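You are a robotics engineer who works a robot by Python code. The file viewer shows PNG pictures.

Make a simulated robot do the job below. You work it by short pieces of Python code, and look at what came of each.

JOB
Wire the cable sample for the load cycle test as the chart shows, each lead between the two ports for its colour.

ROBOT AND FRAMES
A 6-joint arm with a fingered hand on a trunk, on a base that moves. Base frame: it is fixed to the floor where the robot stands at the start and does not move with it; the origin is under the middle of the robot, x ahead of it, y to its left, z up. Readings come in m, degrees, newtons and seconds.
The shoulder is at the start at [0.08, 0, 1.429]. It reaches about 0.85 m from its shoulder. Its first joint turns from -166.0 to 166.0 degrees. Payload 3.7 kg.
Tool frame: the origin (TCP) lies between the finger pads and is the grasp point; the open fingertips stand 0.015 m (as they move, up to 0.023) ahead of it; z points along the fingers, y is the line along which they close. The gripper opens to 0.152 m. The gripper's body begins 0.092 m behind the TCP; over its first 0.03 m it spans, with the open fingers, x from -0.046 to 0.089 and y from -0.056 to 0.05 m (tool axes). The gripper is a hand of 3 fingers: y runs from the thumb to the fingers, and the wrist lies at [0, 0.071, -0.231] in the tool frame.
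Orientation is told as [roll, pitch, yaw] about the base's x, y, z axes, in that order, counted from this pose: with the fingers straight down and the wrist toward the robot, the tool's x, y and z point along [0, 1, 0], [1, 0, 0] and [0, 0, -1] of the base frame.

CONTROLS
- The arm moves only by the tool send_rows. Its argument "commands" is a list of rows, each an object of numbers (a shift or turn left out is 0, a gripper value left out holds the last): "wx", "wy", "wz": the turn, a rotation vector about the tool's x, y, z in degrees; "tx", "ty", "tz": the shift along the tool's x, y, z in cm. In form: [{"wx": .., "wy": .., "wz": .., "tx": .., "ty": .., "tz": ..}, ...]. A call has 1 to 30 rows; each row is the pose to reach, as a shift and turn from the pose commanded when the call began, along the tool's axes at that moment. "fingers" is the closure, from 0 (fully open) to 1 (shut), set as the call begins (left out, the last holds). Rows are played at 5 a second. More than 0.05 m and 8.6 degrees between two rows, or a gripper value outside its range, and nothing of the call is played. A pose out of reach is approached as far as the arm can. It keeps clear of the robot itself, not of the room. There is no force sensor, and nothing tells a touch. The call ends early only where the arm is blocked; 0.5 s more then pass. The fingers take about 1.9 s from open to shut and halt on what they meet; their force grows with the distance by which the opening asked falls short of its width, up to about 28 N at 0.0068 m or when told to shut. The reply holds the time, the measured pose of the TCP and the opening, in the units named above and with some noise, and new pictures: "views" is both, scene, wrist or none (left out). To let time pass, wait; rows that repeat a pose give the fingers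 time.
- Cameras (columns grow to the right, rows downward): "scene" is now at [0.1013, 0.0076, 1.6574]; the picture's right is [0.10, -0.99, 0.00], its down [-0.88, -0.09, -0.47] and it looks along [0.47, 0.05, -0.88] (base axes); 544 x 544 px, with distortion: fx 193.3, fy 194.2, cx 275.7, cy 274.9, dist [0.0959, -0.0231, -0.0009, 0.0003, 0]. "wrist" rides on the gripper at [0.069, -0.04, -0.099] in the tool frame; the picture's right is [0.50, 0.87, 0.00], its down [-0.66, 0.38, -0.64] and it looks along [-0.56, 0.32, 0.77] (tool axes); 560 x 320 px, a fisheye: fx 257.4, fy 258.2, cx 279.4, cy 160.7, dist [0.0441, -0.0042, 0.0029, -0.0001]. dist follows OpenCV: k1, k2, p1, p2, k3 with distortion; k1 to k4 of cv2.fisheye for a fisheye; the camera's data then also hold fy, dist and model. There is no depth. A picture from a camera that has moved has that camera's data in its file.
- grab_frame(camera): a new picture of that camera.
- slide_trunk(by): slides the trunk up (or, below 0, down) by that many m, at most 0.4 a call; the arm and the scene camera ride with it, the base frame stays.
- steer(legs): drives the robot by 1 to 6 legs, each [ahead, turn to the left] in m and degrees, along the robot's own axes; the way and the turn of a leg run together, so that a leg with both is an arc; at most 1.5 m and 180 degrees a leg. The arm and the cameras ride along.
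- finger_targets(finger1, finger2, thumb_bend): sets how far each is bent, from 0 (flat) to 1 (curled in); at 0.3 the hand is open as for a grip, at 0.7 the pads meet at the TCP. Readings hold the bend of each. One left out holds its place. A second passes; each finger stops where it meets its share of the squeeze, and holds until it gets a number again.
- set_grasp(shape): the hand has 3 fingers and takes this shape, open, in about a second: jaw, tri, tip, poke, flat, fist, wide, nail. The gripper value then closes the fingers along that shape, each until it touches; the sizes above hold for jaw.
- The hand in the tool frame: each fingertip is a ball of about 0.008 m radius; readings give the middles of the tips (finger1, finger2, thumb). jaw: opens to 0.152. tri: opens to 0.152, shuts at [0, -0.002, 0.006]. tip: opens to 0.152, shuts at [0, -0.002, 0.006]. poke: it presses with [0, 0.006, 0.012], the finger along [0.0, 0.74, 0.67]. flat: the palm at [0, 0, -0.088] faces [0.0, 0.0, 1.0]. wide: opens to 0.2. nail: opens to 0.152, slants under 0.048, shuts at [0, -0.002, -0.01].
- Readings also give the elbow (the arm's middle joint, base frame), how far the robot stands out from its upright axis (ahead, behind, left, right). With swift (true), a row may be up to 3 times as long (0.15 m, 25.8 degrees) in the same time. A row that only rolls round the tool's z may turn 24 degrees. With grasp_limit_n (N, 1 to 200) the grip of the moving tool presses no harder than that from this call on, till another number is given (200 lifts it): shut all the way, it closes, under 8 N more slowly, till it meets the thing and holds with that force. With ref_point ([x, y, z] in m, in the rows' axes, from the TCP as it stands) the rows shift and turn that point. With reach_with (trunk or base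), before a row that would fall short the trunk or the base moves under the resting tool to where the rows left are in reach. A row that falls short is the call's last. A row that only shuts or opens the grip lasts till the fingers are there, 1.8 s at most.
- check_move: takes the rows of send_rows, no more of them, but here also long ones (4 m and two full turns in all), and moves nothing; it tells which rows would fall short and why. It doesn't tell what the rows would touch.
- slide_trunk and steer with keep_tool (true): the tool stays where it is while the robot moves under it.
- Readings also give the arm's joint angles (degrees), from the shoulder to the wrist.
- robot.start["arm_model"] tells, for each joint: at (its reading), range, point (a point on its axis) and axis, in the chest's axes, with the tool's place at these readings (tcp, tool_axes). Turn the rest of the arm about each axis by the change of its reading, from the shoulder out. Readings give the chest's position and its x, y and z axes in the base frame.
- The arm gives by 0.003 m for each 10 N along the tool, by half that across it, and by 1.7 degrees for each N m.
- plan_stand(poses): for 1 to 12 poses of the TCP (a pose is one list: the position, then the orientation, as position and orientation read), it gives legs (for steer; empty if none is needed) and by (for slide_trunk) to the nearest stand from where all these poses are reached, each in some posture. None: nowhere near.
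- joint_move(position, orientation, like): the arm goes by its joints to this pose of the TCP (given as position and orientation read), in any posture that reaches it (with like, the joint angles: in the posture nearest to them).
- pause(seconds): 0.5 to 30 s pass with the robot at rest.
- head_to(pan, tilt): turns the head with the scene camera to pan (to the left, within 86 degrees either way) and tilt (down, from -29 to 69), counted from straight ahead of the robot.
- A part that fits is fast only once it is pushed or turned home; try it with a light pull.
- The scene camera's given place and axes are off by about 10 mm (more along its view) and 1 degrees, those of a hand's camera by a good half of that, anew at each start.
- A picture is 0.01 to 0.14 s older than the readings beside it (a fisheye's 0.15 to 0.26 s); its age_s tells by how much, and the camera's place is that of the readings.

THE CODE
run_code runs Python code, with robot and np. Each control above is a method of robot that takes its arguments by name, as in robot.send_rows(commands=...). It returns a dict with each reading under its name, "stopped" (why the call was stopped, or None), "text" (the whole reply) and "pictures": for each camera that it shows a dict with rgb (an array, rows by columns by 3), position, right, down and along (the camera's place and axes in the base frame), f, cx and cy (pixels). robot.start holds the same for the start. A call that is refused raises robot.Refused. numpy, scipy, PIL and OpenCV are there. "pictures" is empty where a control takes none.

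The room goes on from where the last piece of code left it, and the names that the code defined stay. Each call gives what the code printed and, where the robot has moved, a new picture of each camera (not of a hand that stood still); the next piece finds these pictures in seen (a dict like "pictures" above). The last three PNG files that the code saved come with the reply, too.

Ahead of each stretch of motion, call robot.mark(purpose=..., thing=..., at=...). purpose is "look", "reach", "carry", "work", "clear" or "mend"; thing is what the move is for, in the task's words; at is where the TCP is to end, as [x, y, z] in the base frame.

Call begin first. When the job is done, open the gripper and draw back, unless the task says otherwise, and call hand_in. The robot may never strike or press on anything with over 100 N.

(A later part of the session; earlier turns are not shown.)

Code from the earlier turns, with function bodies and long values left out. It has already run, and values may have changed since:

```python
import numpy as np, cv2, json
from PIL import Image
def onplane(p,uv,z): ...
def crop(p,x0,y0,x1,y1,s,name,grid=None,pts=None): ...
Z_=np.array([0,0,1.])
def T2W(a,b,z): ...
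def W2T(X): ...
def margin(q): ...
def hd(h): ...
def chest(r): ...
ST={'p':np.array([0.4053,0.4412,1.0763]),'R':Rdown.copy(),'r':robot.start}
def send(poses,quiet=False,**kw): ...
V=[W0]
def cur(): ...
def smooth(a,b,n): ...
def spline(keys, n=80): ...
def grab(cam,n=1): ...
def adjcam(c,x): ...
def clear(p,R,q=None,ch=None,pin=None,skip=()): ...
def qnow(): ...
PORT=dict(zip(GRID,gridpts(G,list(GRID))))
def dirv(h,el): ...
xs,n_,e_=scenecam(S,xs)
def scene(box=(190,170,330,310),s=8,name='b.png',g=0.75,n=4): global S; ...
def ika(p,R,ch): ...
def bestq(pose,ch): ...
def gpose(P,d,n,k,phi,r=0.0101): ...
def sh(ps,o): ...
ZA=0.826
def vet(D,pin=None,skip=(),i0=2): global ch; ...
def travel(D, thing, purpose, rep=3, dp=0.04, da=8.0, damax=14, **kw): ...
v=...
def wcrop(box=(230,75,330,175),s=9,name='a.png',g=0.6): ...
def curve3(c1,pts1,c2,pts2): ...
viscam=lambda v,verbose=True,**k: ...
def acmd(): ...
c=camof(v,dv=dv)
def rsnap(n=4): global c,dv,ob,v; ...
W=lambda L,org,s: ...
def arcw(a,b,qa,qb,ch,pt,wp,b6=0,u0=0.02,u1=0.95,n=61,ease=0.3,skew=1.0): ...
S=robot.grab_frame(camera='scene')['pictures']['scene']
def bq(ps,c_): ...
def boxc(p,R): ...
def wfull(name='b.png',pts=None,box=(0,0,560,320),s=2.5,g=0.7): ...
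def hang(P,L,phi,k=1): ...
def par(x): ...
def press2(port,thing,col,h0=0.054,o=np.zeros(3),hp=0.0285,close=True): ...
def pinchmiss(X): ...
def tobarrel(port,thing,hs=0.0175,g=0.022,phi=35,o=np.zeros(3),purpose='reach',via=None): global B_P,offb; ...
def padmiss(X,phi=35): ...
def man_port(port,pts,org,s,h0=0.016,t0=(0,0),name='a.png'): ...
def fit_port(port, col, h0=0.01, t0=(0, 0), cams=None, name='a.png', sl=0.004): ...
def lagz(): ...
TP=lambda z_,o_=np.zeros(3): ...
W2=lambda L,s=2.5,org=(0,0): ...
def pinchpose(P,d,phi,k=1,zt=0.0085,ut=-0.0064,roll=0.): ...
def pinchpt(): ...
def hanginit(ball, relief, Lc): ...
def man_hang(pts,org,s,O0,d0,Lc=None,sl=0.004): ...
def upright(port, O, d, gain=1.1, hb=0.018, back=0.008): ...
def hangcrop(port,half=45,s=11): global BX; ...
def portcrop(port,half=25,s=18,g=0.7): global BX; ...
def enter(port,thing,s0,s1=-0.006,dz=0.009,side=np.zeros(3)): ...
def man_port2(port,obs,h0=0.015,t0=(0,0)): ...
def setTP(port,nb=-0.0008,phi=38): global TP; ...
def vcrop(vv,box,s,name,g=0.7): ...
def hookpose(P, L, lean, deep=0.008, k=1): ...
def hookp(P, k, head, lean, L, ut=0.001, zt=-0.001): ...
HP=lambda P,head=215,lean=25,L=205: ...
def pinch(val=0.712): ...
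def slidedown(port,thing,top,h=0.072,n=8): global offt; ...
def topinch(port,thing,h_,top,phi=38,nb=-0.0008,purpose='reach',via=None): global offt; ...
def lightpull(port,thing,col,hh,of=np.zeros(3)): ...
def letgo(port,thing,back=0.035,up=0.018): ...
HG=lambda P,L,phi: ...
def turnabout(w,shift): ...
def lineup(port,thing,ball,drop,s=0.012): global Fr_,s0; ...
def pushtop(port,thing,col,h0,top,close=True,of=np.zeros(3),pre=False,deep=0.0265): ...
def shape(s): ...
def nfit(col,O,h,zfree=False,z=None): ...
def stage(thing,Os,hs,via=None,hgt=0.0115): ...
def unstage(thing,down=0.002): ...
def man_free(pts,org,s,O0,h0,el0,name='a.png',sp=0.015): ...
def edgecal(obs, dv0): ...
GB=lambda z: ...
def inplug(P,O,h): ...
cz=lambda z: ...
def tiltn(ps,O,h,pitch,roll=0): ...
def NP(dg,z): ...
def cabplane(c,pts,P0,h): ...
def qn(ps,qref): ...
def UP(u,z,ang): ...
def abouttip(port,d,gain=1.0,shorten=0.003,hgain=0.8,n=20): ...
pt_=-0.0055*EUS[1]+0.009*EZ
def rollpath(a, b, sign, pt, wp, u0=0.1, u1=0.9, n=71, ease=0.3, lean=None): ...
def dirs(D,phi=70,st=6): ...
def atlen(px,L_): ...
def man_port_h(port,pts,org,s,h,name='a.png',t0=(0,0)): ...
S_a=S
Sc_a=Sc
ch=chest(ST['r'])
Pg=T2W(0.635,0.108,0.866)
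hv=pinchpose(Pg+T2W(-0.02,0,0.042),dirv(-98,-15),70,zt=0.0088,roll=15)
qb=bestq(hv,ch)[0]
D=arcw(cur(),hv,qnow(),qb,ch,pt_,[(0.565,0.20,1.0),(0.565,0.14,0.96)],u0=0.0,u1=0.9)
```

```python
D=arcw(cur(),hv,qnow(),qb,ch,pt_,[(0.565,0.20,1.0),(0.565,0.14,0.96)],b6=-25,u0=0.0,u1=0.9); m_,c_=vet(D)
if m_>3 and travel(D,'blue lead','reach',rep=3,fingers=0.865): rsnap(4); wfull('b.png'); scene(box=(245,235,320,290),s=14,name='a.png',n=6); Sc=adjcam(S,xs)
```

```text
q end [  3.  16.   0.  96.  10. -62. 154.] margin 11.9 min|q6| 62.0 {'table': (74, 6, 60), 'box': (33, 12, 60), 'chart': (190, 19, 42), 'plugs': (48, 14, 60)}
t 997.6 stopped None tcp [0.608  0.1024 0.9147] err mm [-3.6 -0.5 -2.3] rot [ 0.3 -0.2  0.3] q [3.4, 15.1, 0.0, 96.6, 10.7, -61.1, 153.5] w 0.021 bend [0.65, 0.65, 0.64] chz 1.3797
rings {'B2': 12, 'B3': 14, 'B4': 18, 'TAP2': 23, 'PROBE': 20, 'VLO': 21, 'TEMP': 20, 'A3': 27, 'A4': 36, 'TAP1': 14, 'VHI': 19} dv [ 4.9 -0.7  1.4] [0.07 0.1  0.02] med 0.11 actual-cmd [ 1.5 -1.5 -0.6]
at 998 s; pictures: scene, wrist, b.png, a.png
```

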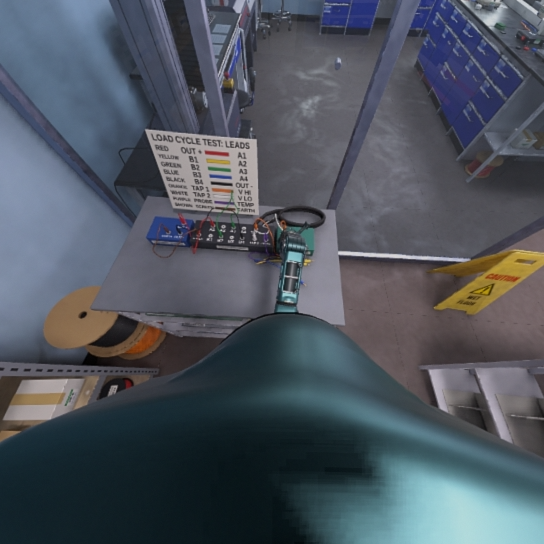

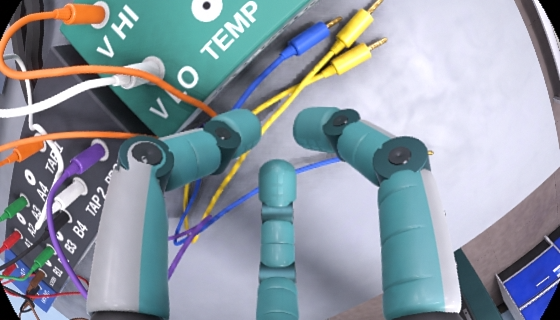

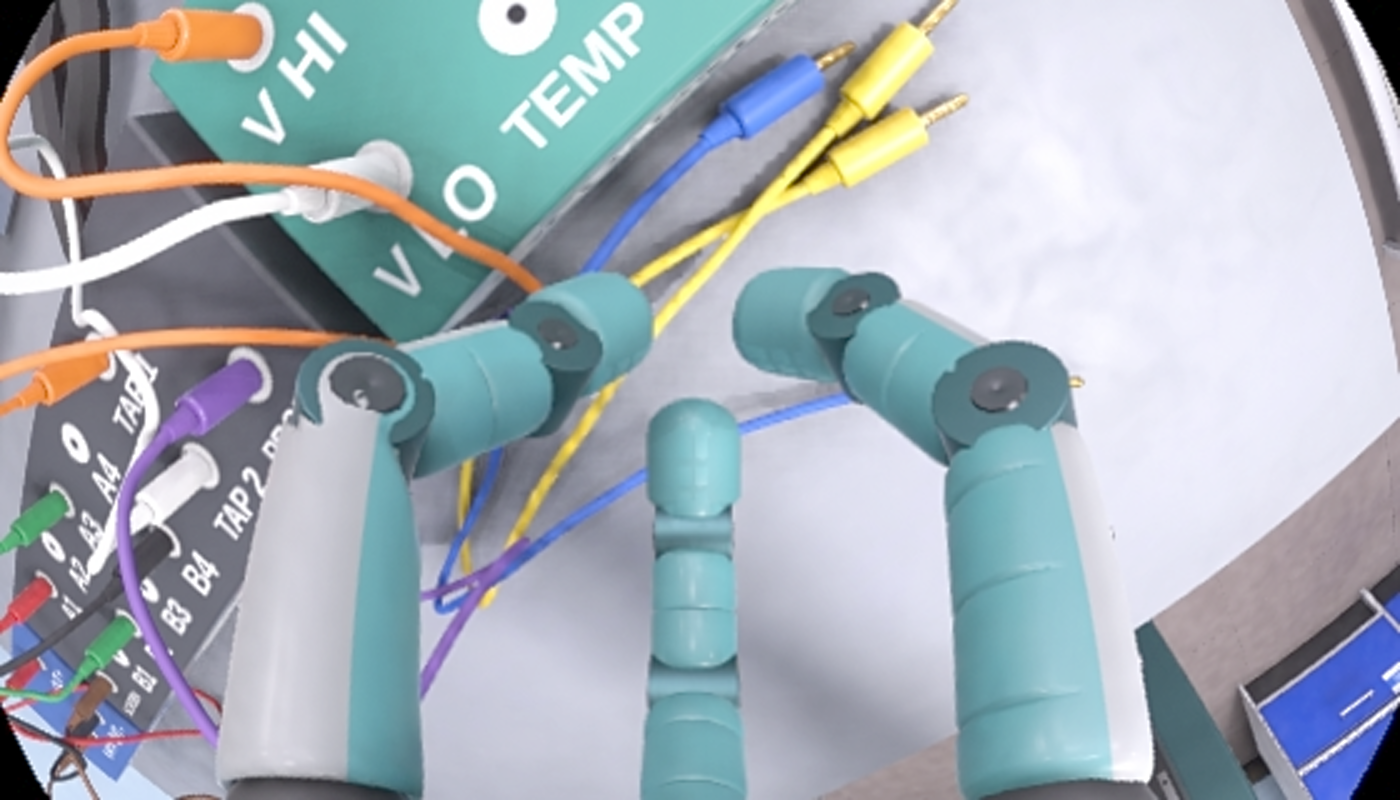

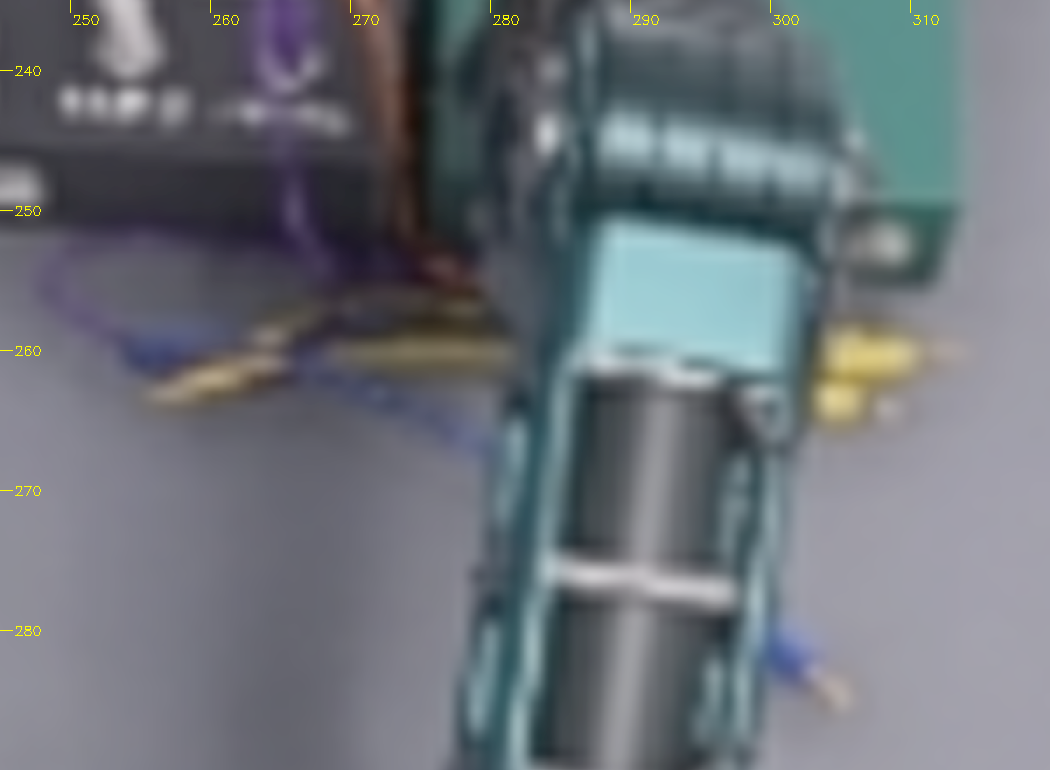

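```python
wp=W2([(815,72),(738,118),(708,137),(680,168),(645,203),(615,240),(590,268)])
sp=W([(850,330),(820,318),(745,293),(715,283),(680,268),(645,250),(610,238),(570,235),(545,238)],(245,235),14)
print(curve3(c,wp,Sc_a,sp).round(4))
wcrop((215,0,375,130),7,'a.png',0.8)
v_=v; v=S_a; wcrop((275,243,310,266),30,'b.png',0.6); v=v_
```

```text
[[0.6429 0.0355 0.829  0.0879]
 [0.6471 0.0619 0.8333 0.0545]
 [0.6486 0.0721 0.8356 0.0612]
 [0.6472 0.0831 0.8444 0.0202]
 [0.6465 0.0953 0.8543 0.0108]
 [0.6447 0.1062 0.8629 0.1085]
 [0.6438 0.1161 0.864  0.0813]]
at 998 s; pictures: a.png, b.png
```

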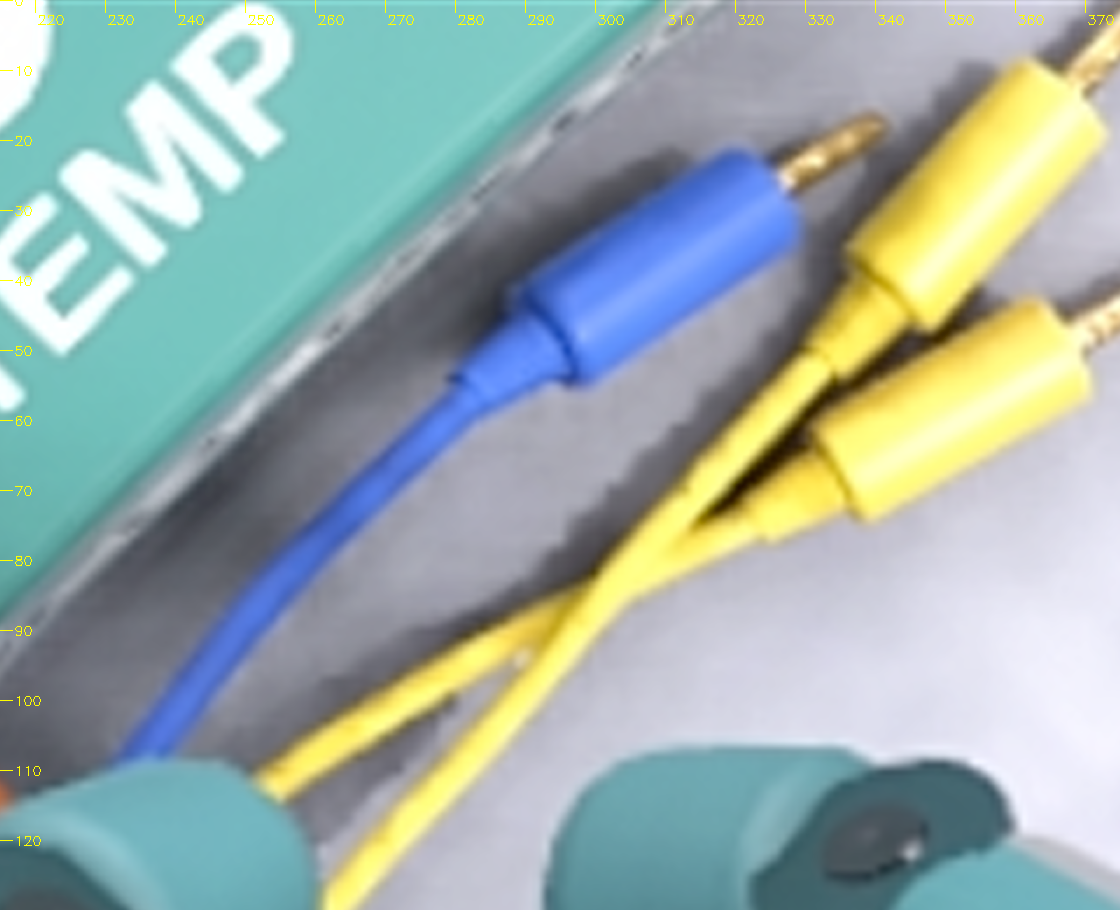

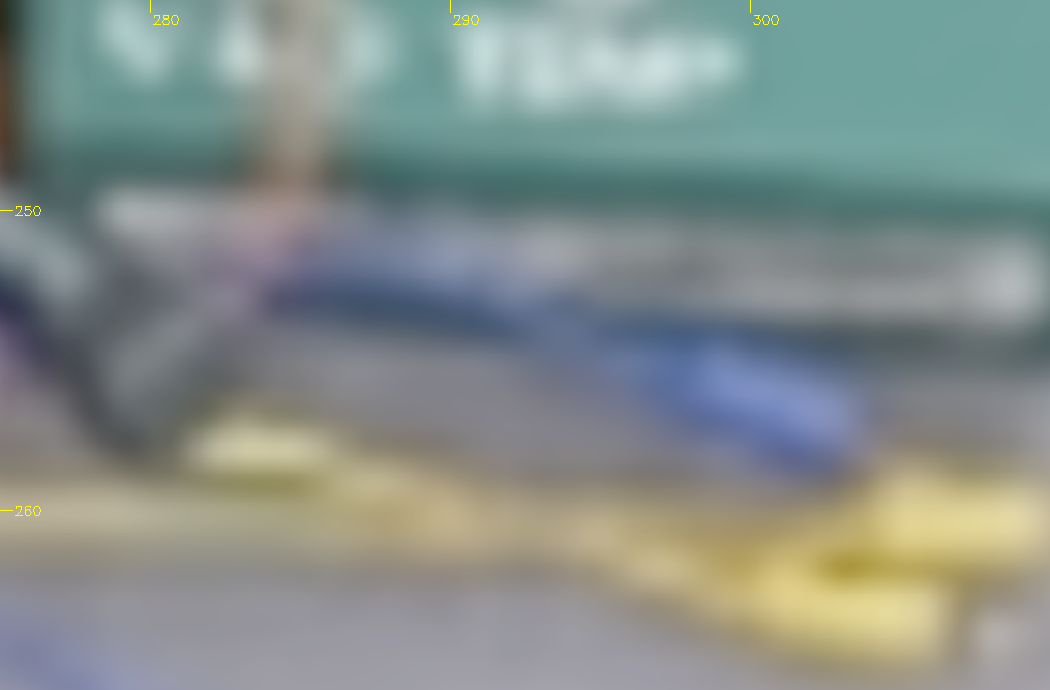

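```python
print([(i,V[i]['r']['time']) for i in range(len(V)-18,len(V))])
v_=v
i1=[i for i in range(len(V)) if abs(V[i]['r']['time']-953.0)<0.3][0]; v=V[i1]; wcrop((285,140,395,230),10,'a.png',0.8)
v=v_; wcrop((150,90,290,260),7,'b.png',0.8)
```

```text
[(347, 948.2), (348, 948.2), (349, 950.1), (350, 951.6), (351, 953.0), (352, 955.3), (353, 956.8), (354, 963.6), (355, 966.4), (356, 969.1), (357, 971.6), (358, 974.3), (359, 977.0), (360, 978.2), (361, 983.9), (362, 985.4), (363, 989.1), (364, 997.6)]
at 998 s; pictures: a.png, b.png
```

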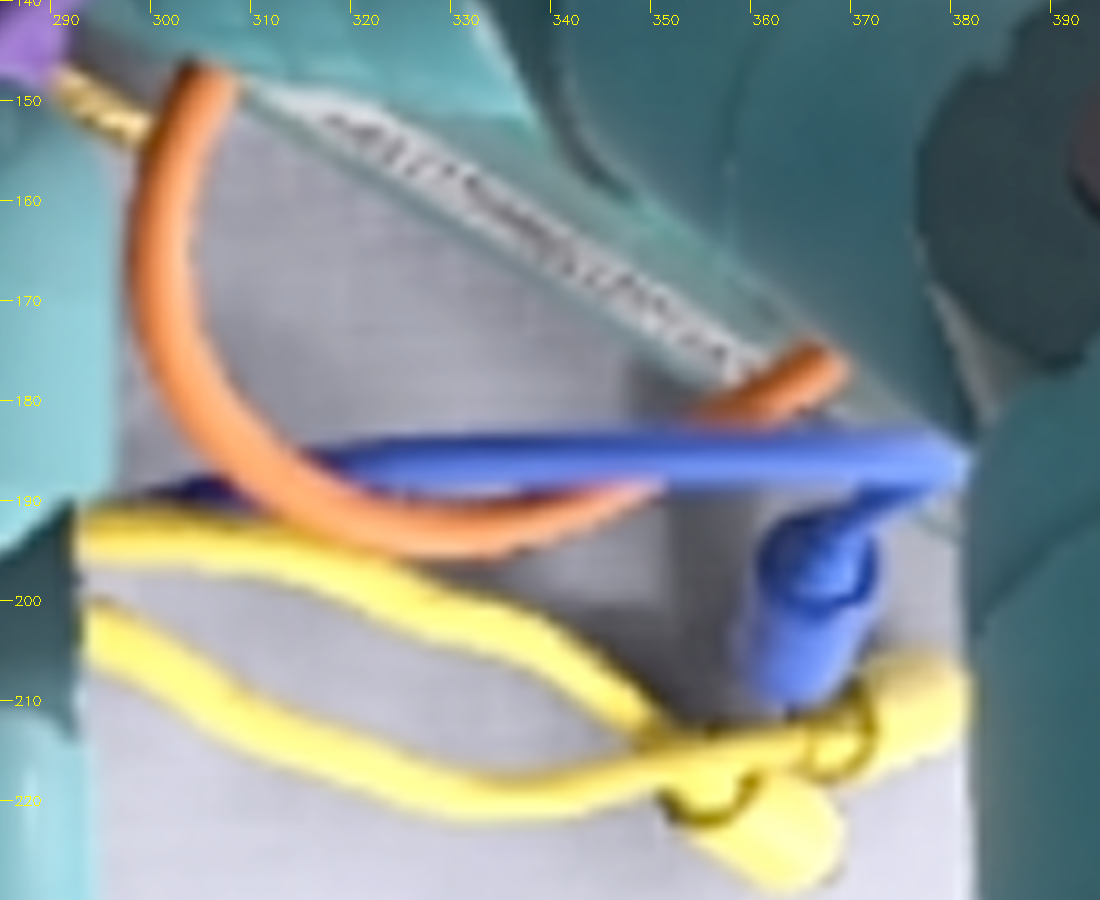

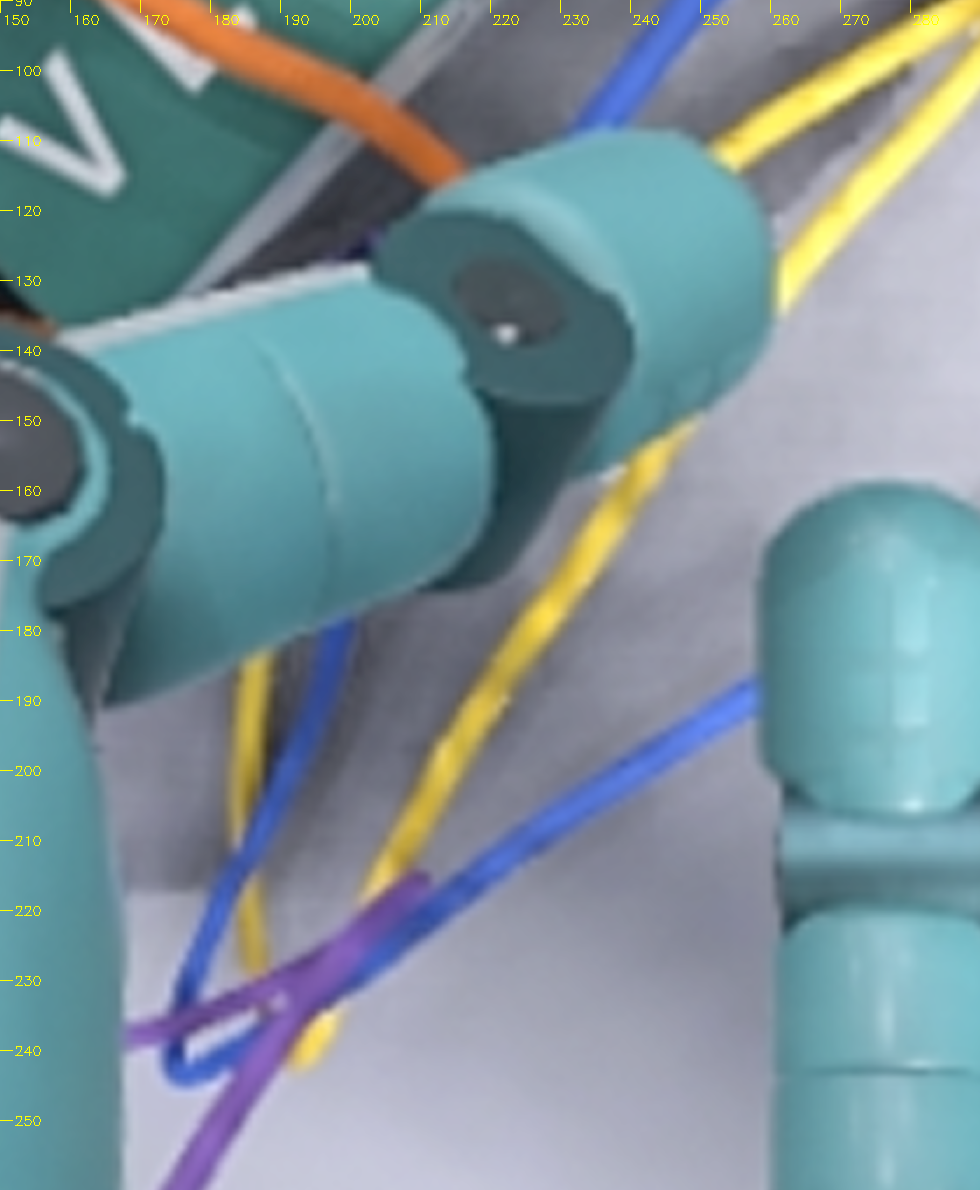

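```python
v_=v
v=V[360]; wcrop((385,60,505,190),7,'a.png',0.8)
v=V[362]; wcrop((385,80,505,210),7,'b.png',0.8)
v=V[363]; wcrop((315,0,420,85),10,'c.png',0.8)
v=v_
```

```text
at 998 s; pictures: a.png, b.png, c.png
```

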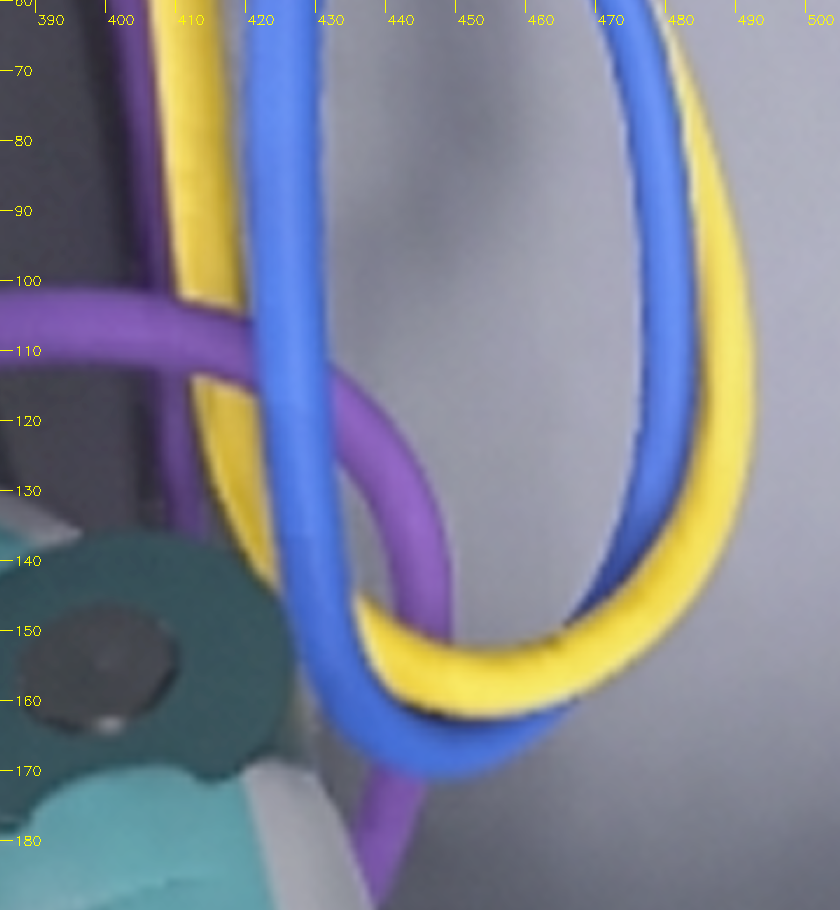

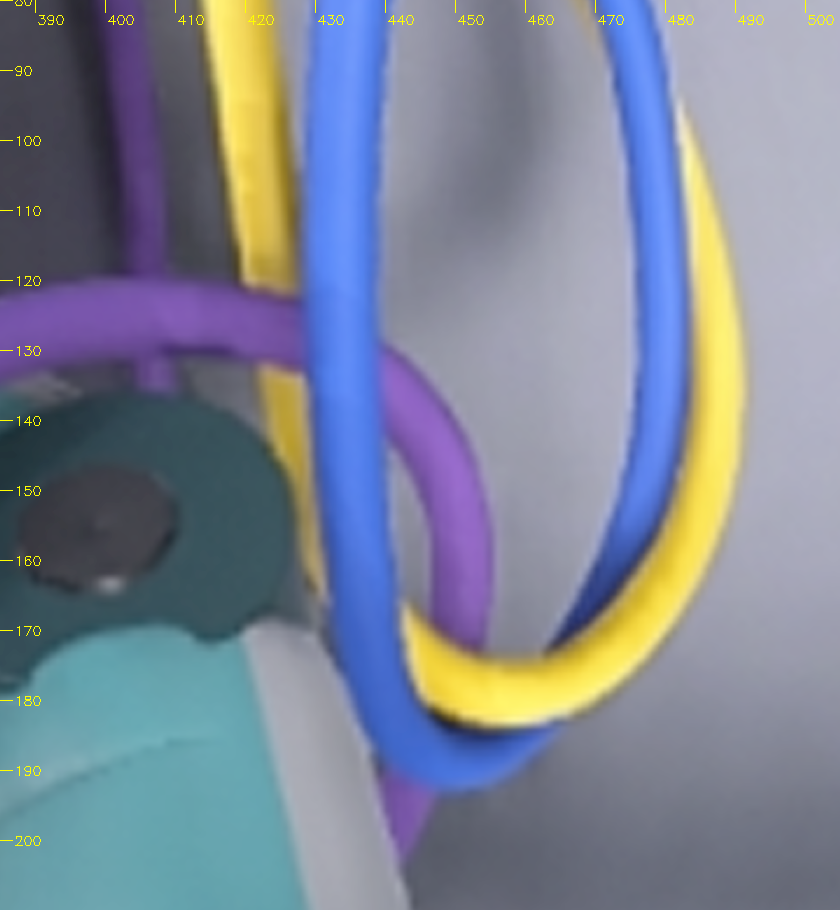

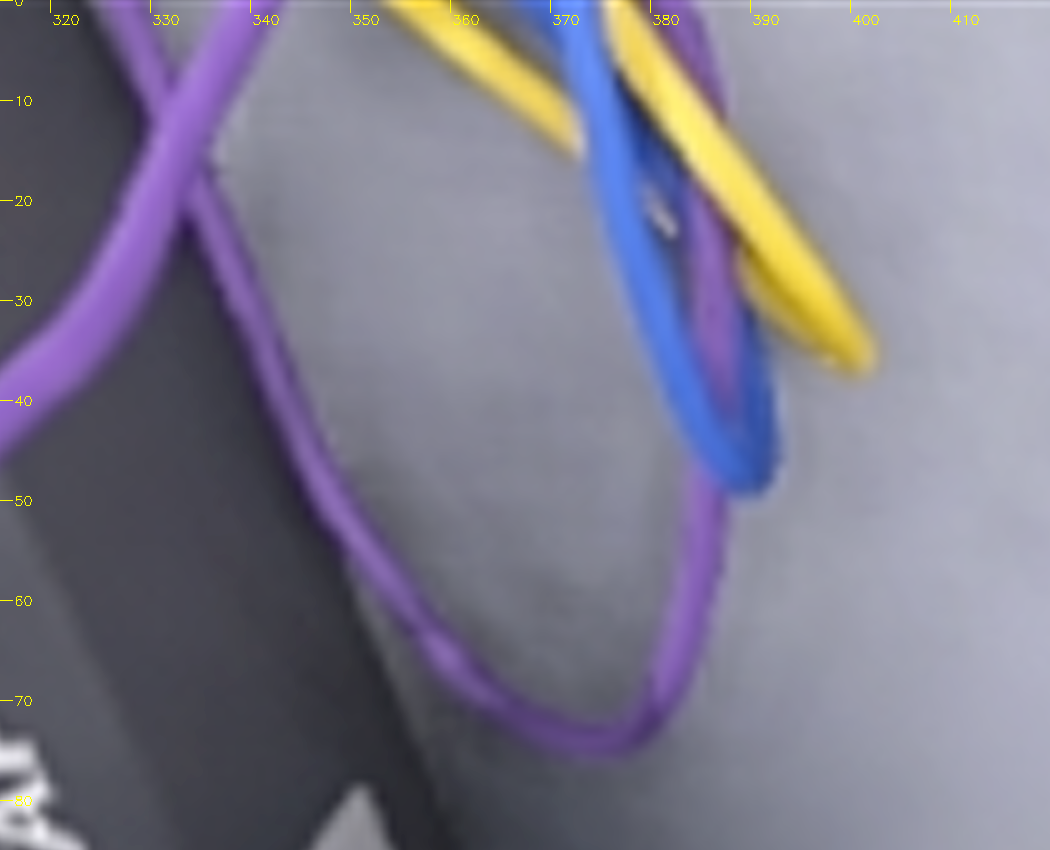

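```python
S=grab('scene',12); Sc=adjcam(S,xs)
def enh(P,box,s,name,sat=2.5,g=0.7):
    o=crop(P,*box,s,None,5).astype(float)/255; o=o**g; m=o.mean(2,keepdims=True); Image.fromarray((np.clip(m+sat*(o-m),0,1)*255).astype(np.uint8)).save(name)
enh(S,(244,244,290,272),26,'a.png'); enh(S_a,(244,244,290,272),26,'b.png')
```

```text
at 998 s; pictures: a.png, b.png
```

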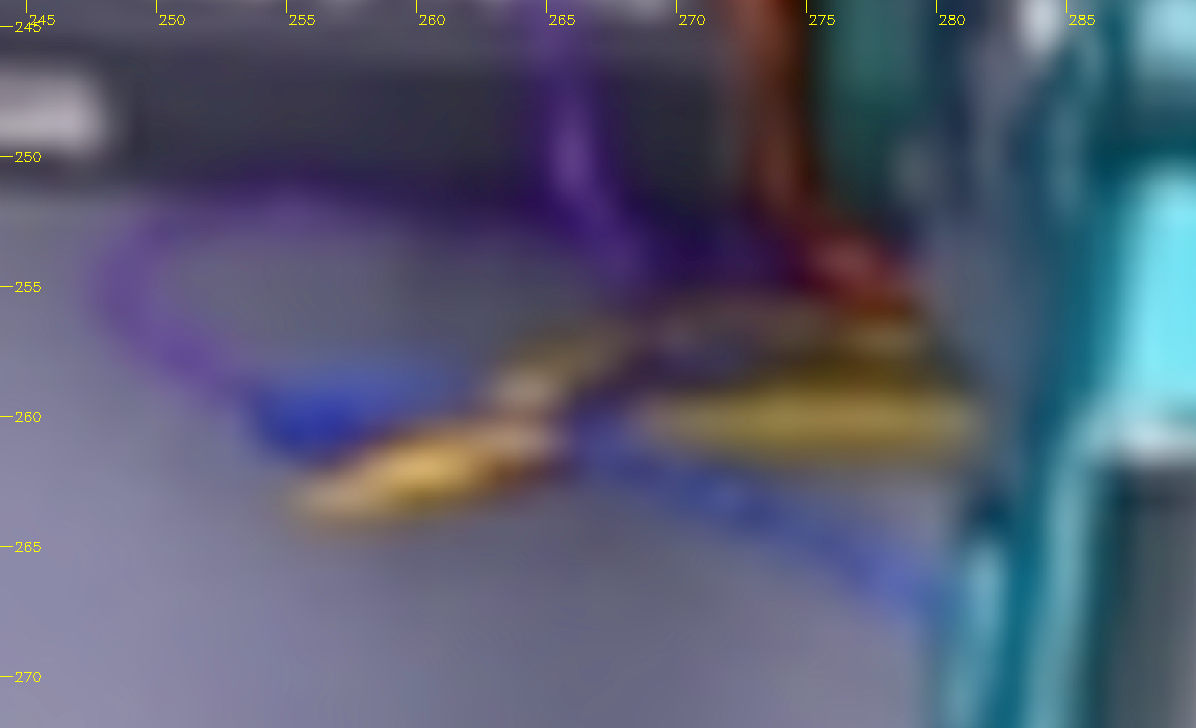

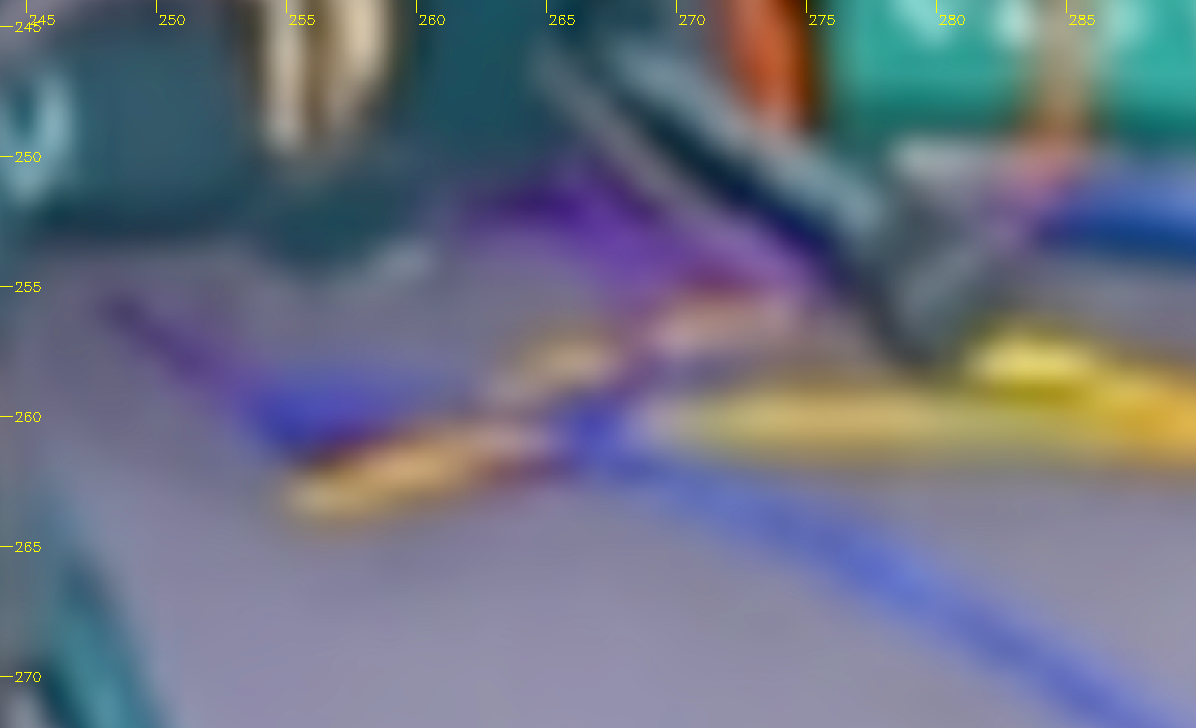

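```python
c363=viscam(V[363])[0]
bf=W([(342,622),(325,715),(285,790),(245,860),(205,950),(185,1010),(175,1065)],(150,90),7)
sb=[(254,260),(255.5,258.7),(258,258.3),(262,258.5),(266,258.6),(270,258),(275,257.3),(280,255.5),(284,252.5)]
print('blue far leg'); print(curve3(c,bf,Sc,sb).round(3))
b363=W([(570,0),(590,100),(620,230),(665,370),(720,470),(755,485)],(315,0),10)
print(curve3(c,bf[3:],c363,b363).round(3))
bn=W([(750,695),(640,765),(530,835),(420,915),(330,985),(250,1045),(200,1075)],(150,90),7)
sn=[(290,273),(280,267),(273,263.3),(267,261),(262,260.3),(256,260.7),(254,260)]
print('blue near leg'); print(curve3(c,bn,Sc,sn).round(3))
yn=W([(800,280),(660,460),(560,600),(470,730),(395,860)],(150,90),7); syn=[(292,260.3),(285,260.3),(277,260),(270,260),(264,260.8),(259,262)]
print('yellow near leg'); print(curve3(c,yn,Sc_a,syn).round(3))
yf=W([(258,660),(245,750),(248,860),(255,960)],(150,90),7); syf=[(285,257.8),(279,256.8),(274,256),(270,256.3),(266,257.7),(263,259.5),(259,262)]
print('yellow far leg'); print(curve3(c,yf,Sc,syf).round(3))
print('purple',curve3(c,W([(420,880),(300,975),(180,1020),(130,1035)],(150,90),7),c363,W([(680,0),(705,100),(712,300),(708,520),(690,640),(640,735)],(315,0),10)).round(3))
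```

```text
rings {'B2': 15, 'TAP2': 24, 'PROBE': 26, 'A4': 31, 'TAP1': 10} dv [ 3.2 -0.7  1.4] [-0.03 -0.04  0.06] med 0.1 actual-cmd [-0.7 -1.5  1.1]
blue far leg
[[0.62  0.199 0.835 0.011]
 [0.614 0.207 0.842 0.012]
 [0.61  0.219 0.845 0.073]
 [0.607 0.23  0.848 0.022]
 [0.603 0.242 0.855 0.09 ]
 [0.599 0.25  0.859 0.065]
 [0.595 0.255 0.863 0.014]]
[[0.604 0.242 0.835 0.243]
 [0.6   0.251 0.846 0.295]
 [0.597 0.257 0.852 0.048]
 [0.592 0.265 0.854 0.035]]
blue near leg
[[0.581 0.161 0.842 0.082]
 [0.584 0.175 0.849 0.066]
 [0.587 0.19  0.854 0.1  ]
 [0.59  0.207 0.859 0.099]
 [0.59  0.226 0.86  0.   ]
 [0.588 0.249 0.856 0.069]
 [0.589 0.262 0.855 0.111]]
yellow near leg
[[0.615 0.122 0.836 0.067]
 [0.61  0.147 0.842 0.115]
 [0.606 0.168 0.845 0.108]
 [0.602 0.187 0.85  0.047]
 [0.595 0.208 0.853 0.017]]
yellow far leg
[[0.622 0.225 0.82  0.002]
 [0.612 0.249 0.809 0.43 ]
 [0.602 0.248 0.828 0.937]
 [0.594 0.248 0.844 1.288]]
purple [[0.587 0.22  0.839 4.677]
 [0.59  0.24  0.848 0.559]
 [0.596 0.261 0.851 0.343]
 [0.599 0.271 0.85  0.393]]
at 998 s; pictures: none, as the robot has not moved
```

```python
ch=chest(ST['r']); print(W2T(ch[0]))
for port,Ls in (('A4',(150,160,205)),('B3',(165,180,195)),('A2',(152,205)),('B1',(165,180,195))):
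    for L_ in Ls:
        for dz in (0,-0.1):
            c2=(ch[0]+dz*Z_,ch[1])
            print(port,L_,dz,[bq(ps,c2) for ps in (hang(PORT[port]+0.175*Z_,L_,54),gpose(PORT[port]+0.056*Z_,-Z_,hd(L_),1,38,0.0105),gpose(PORT[port]+0.0265*Z_,-Z_,hd(L_),1,38,0.0105))])
for h in (-105,-115,-125):
    for phi in (60,75):
      for roll in (-20,0,20):
        ps=pinchpose(T2W(0.576,0.15,0.838),dirv(h,-15),phi,roll=roll); print(h,phi,roll,[(round(margin(q)),q.round().astype(int)[[3,4,5,6]].tolist()) for q in ika(*ps,ch)][:1])
```

```text
[0.0314 0.1361 1.3797]
A4 150 0 [None, None, None]
A4 150 -0.1 [None, None, None]
A4 160 0 [None, None, None]
A4 160 -0.1 [(23, [43, -92, -57]), None, None]
A4 205 0 [(67, [80, -43, -90]), (52, [54, -41, -86]), (43, [45, -37, -75])]
A4 205 -0.1 [(56, [91, -57, -105]), (59, [74, -56, -105]), (63, [69, -52, -101])]
B3 165 0 [(22, [46, -93, -48]), None, None]
B3 165 -0.1 [(19, [62, -96, -67]), (20, [42, -95, -58]), (24, [33, -91, -51])]
B3 180 0 [(36, [70, -79, -63]), (40, [43, -75, -56]), (26, [28, -70, -45])]
B3 180 -0.1 [(32, [82, -83, -80]), (31, [66, -84, -76]), (33, [61, -82, -71])]
B3 195 0 [(52, [84, -63, -76]), (54, [61, -61, -73]), (51, [53, -58, -66])]
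B3 195 -0.1 [(43, [95, -72, -93]), (42, [79, -73, -91]), (46, [75, -69, -87])]
A2 152 0 [None, None, None]
A2 152 -0.1 [None, None, None]
A2 205 0 [(62, [64, -48, -73]), None, None]
A2 205 -0.1 [(57, [77, -58, -92]), (53, [55, -56, -89]), (47, [49, -53, -83])]
B1 165 0 [None, None, None]
B1 165 -0.1 [None, None, None]
B1 180 0 [(31, [33, -82, -43]), None, None]
B1 180 -0.1 [(28, [54, -87, -64]), None, None]
B1 195 0 [(48, [62, -67, -62]), None, None]
B1 195 -0.1 [(41, [75, -74, -80]), (42, [55, -73, -76]), (45, [49, -70, -70])]
-105 60 -20 [(13, [53, 4, -73, 159])]
-105 60 0 [(4, [79, -7, -65, 168])]
-105 60 20 [(-2, [88, -26, -49, -174])]
-105 75 -20 [(15, [58, 19, -73, 157])]
-105 75 0 [(10, [84, 12, -62, 162])]
-105 75 20 [(1, [94, -1, -40, 171])]
-115 60 -20 [(3, [53, 1, -73, 169])]
-115 60 0 [(-8, [77, -13, -66, -180])]
-115 60 20 [(12, [84, -37, -55, -160])]
-115 75 -20 [(5, [61, 15, -72, 167])]
-115 75 0 [(-3, [85, 3, -61, 175])]
-115 75 20 [(4, [93, -19, -42, -168])]
-125 60 -20 [(-7, [52, -2, -72, 179])]
-125 60 0 [(4, [74, -19, -68, -168])]
-125 60 20 [(24, [79, -44, -61, -148])]
-125 75 -20 [(-6, [65, 11, -71, 178])]
-125 75 0 [(0, [85, -5, -61, -172])]
-125 75 20 [(22, [91, -33, -48, -150])]
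at 998 s; pictures: none, as the robot has not moved
```

```python
enh(S_a,(262,252,310,288),22,'a.png',2.0); wcrop((200,140,350,240),8,'b.png',0.9)
bn2=W2([(845,398),(790,412),(742,432),(645,472),(600,500),(560,530)])
sn=[(296,277.5),(290,273),(280,267),(273,263.3),(267,261),(262,260.3)]
print(curve3(c,bn2,Sc_a,sn).round(4))
```

```text
[[0.5532 0.0935 0.8278 0.1541]
 [0.562  0.111  0.8297 0.1262]
 [0.5684 0.1271 0.8341 0.0817]
 [0.5808 0.1601 0.8416 0.0573]
 [0.5852 0.176  0.8493 0.1393]
 [0.5874 0.1925 0.8553 0.1108]]
at 998 s; pictures: a.png, b.png
```

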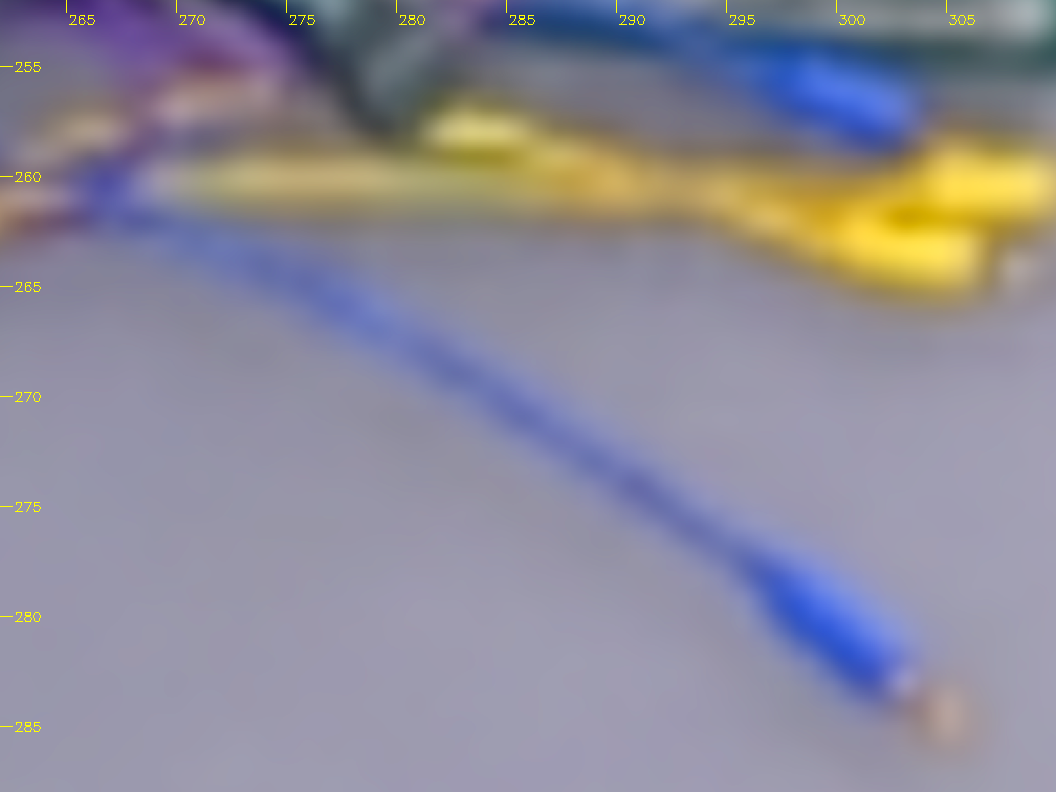

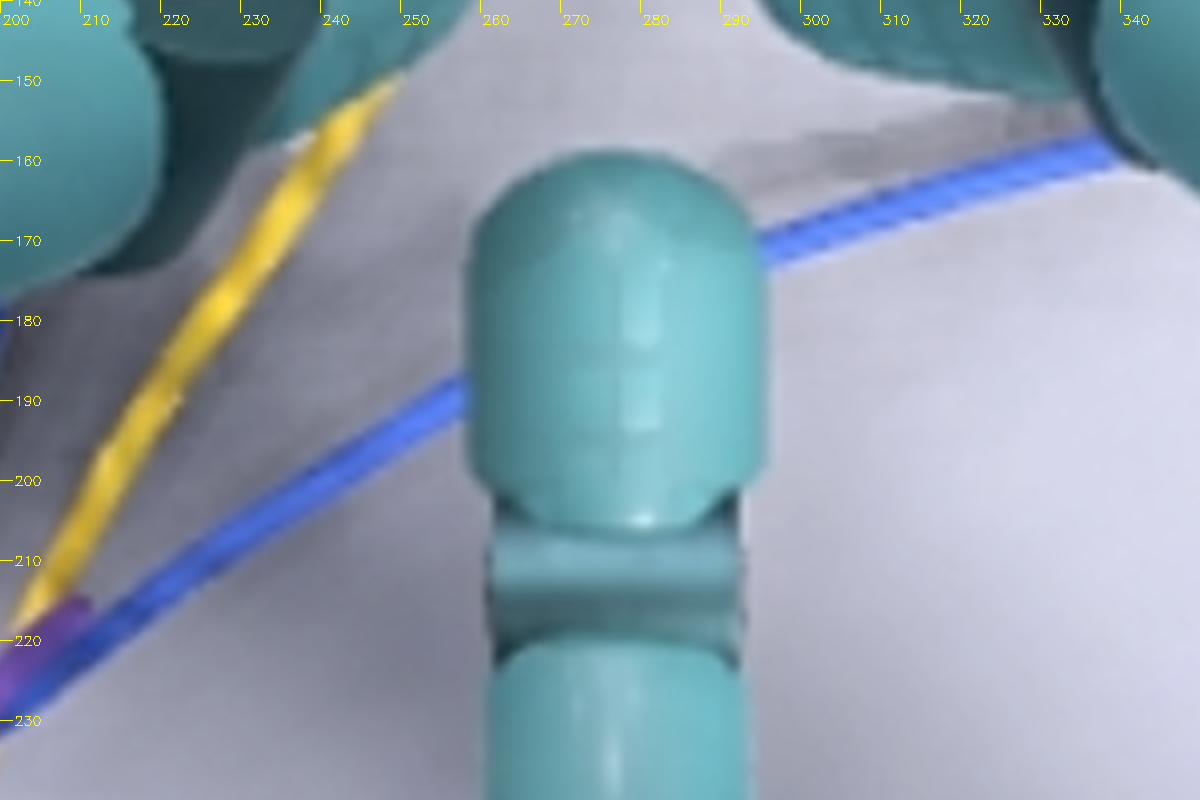

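```python
c_prev=c; bn_prev=W([(1110,150),(1000,178),(880,215),(770,250),(460,395),(340,465),(220,545),(120,615)],(200,140),8)
Pg=T2W(0.5745,0.143,0.837)
for h,phi,roll in ((-108,75,-8),(-110,78,-10),(-110,75,-10),(-110,80,-5)):
    ps=pinchpose(Pg,dirv(h,-13),phi,zt=0.0088,roll=roll); print(h,phi,roll,bq(ps,ch),bq((ps[0]+0.022*Z_,ps[1]),ch),W2T(ps[1][:,2]).round(2))
hv=sh(pinchpose(Pg+0.022*Z_,dirv(-109,-13),78,zt=0.0088,roll=-6),acmd()); D=spline([cur(),hv]); m_,c_=vet(D)
if m_>3:
    robot.mark(purpose='reach',thing='blue lead',at=hv[0].tolist()); send(smooth(cur(),hv,7)+[hv]*2); rsnap(4); wfull('b.png',[T2W(0.562,0.111,0.8297),T2W(0.5684,0.1271,0.8341),T2W(0.5808,0.1601,0.8416),T2W(0.5852,0.176,0.8493)])
```

```text
-108 75 -8 (9, [76, -68, 163]) (8, [81, -73, 164]) [-0.14  0.01 -0.99]
-110 78 -10 (8, [75, -69, 164]) (7, [79, -73, 165]) [-0.15  0.07 -0.99]
-110 75 -10 (7, [74, -69, 165]) (6, [79, -74, 166]) [-0.17  0.02 -0.99]
-110 80 -5 (7, [81, -65, 165]) (6, [85, -69, 166]) [-0.06  0.08 -0.99]
q end [  3.  20.   0.  84.  13. -71. 165.] margin 6.7 min|q6| 62.0 {'table': (28, 12, 79), 'box': (24, 14, 45), 'chart': (216, 16, 2), 'plugs': (48, 14, 2)}
t 999.5 stopped None tcp [0.5689 0.1375 0.8679] err mm [-2.9 -0.5 -0.4] rot [-0.  -0.   0.5] q [2.7, 19.8, 0.0, 84.6, 12.9, -71.2, 164.8] w 0.021 bend [0.65, 0.65, 0.64] chz 1.3796
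rings {'B2': 21, 'B3': 24, 'B4': 22, 'TAP2': 28, 'PROBE': 17, 'VLO': 7} dv [ 4.4 -1.3  2.1] [-0.   -0.    0.16] med 0.12 actual-cmd [ 2.4 -2.4  1.9]
at 1000 s; pictures: scene, wrist, b.png
```

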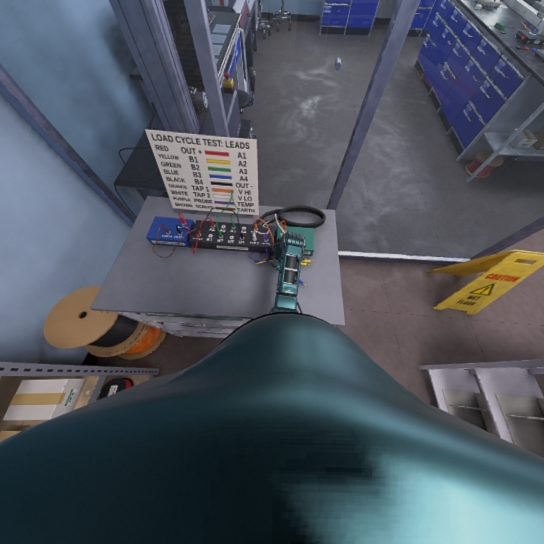

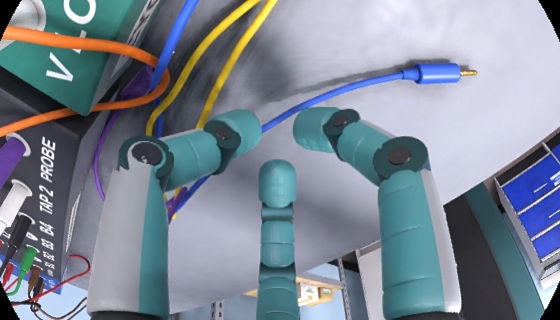

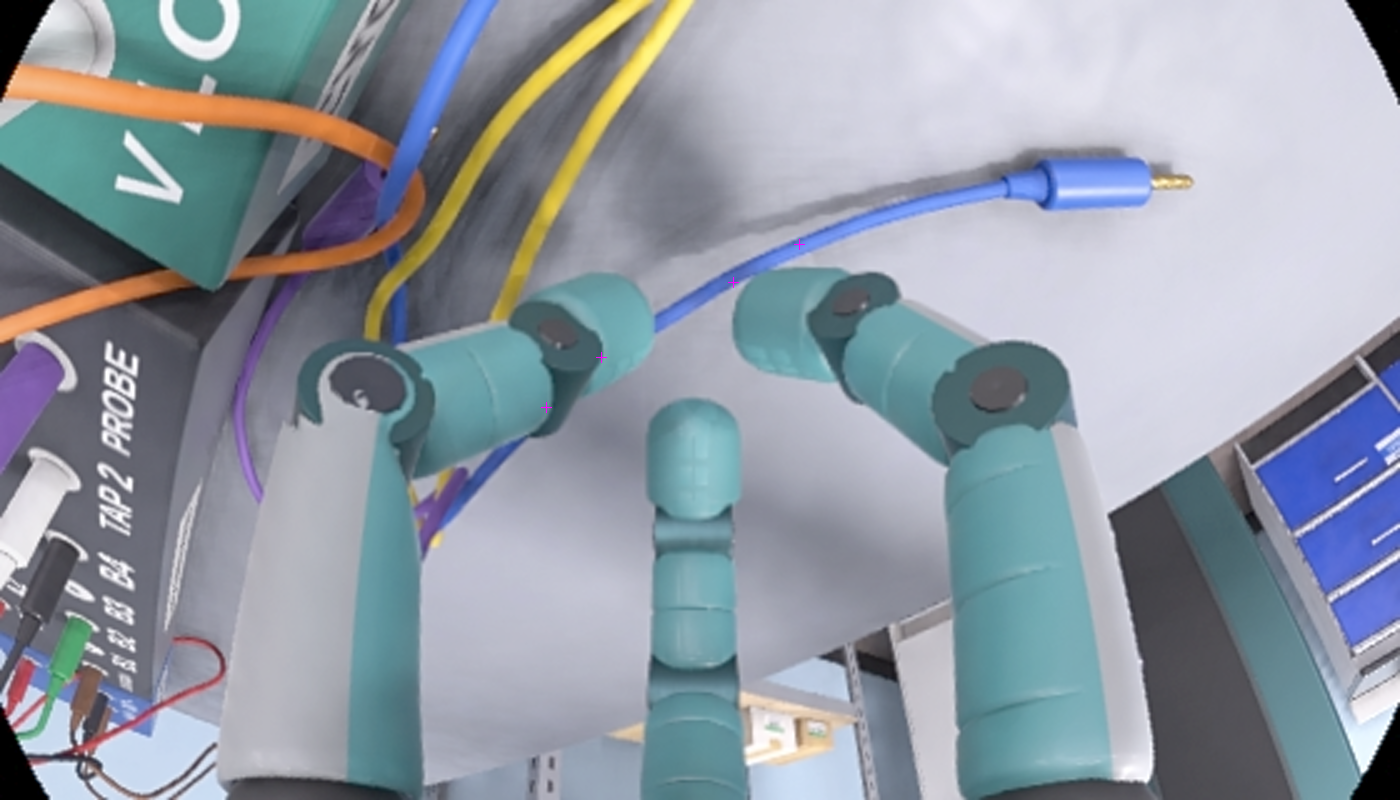

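```python
wcrop((250,70,370,150),10,'a.png',0.9)
cw=W2([(935,203),(870,221),(800,246),(745,272),(700,296),(660,323)])
print(curve3(c,cw,c_prev,bn_prev).round(4)); print(curve3(c,cw,Sc_a,sn).round(4))
print(W2T(onplane(c,np.array(W2([(1147,182),(1045,184),(1005,186)])),ZA)).round(4))
```

```text
[[ 0.5728  0.0786  0.8658 11.5019]
 [ 0.5552  0.0951  0.8303  0.0137]
 [ 0.5618  0.1111  0.8301  0.1014]
 [ 0.5688  0.1229  0.835   0.085 ]
 [ 0.5714  0.135   0.8344  0.0234]
 [ 0.5759  0.1442  0.8397  0.0334]]
[[0.5449 0.0813 0.8261 0.0911]
 [0.5531 0.0957 0.8271 0.1714]
 [0.5618 0.1111 0.8301 0.1158]
 [0.567  0.1242 0.8318 0.0929]
 [0.5714 0.135  0.8344 0.1265]
 [0.5751 0.1451 0.8381 0.0957]]
[[0.5092 0.0325 0.826 ]
 [0.5292 0.0567 0.826 ]
 [0.5362 0.0652 0.826 ]]
at 1000 s; pictures: a.png
```

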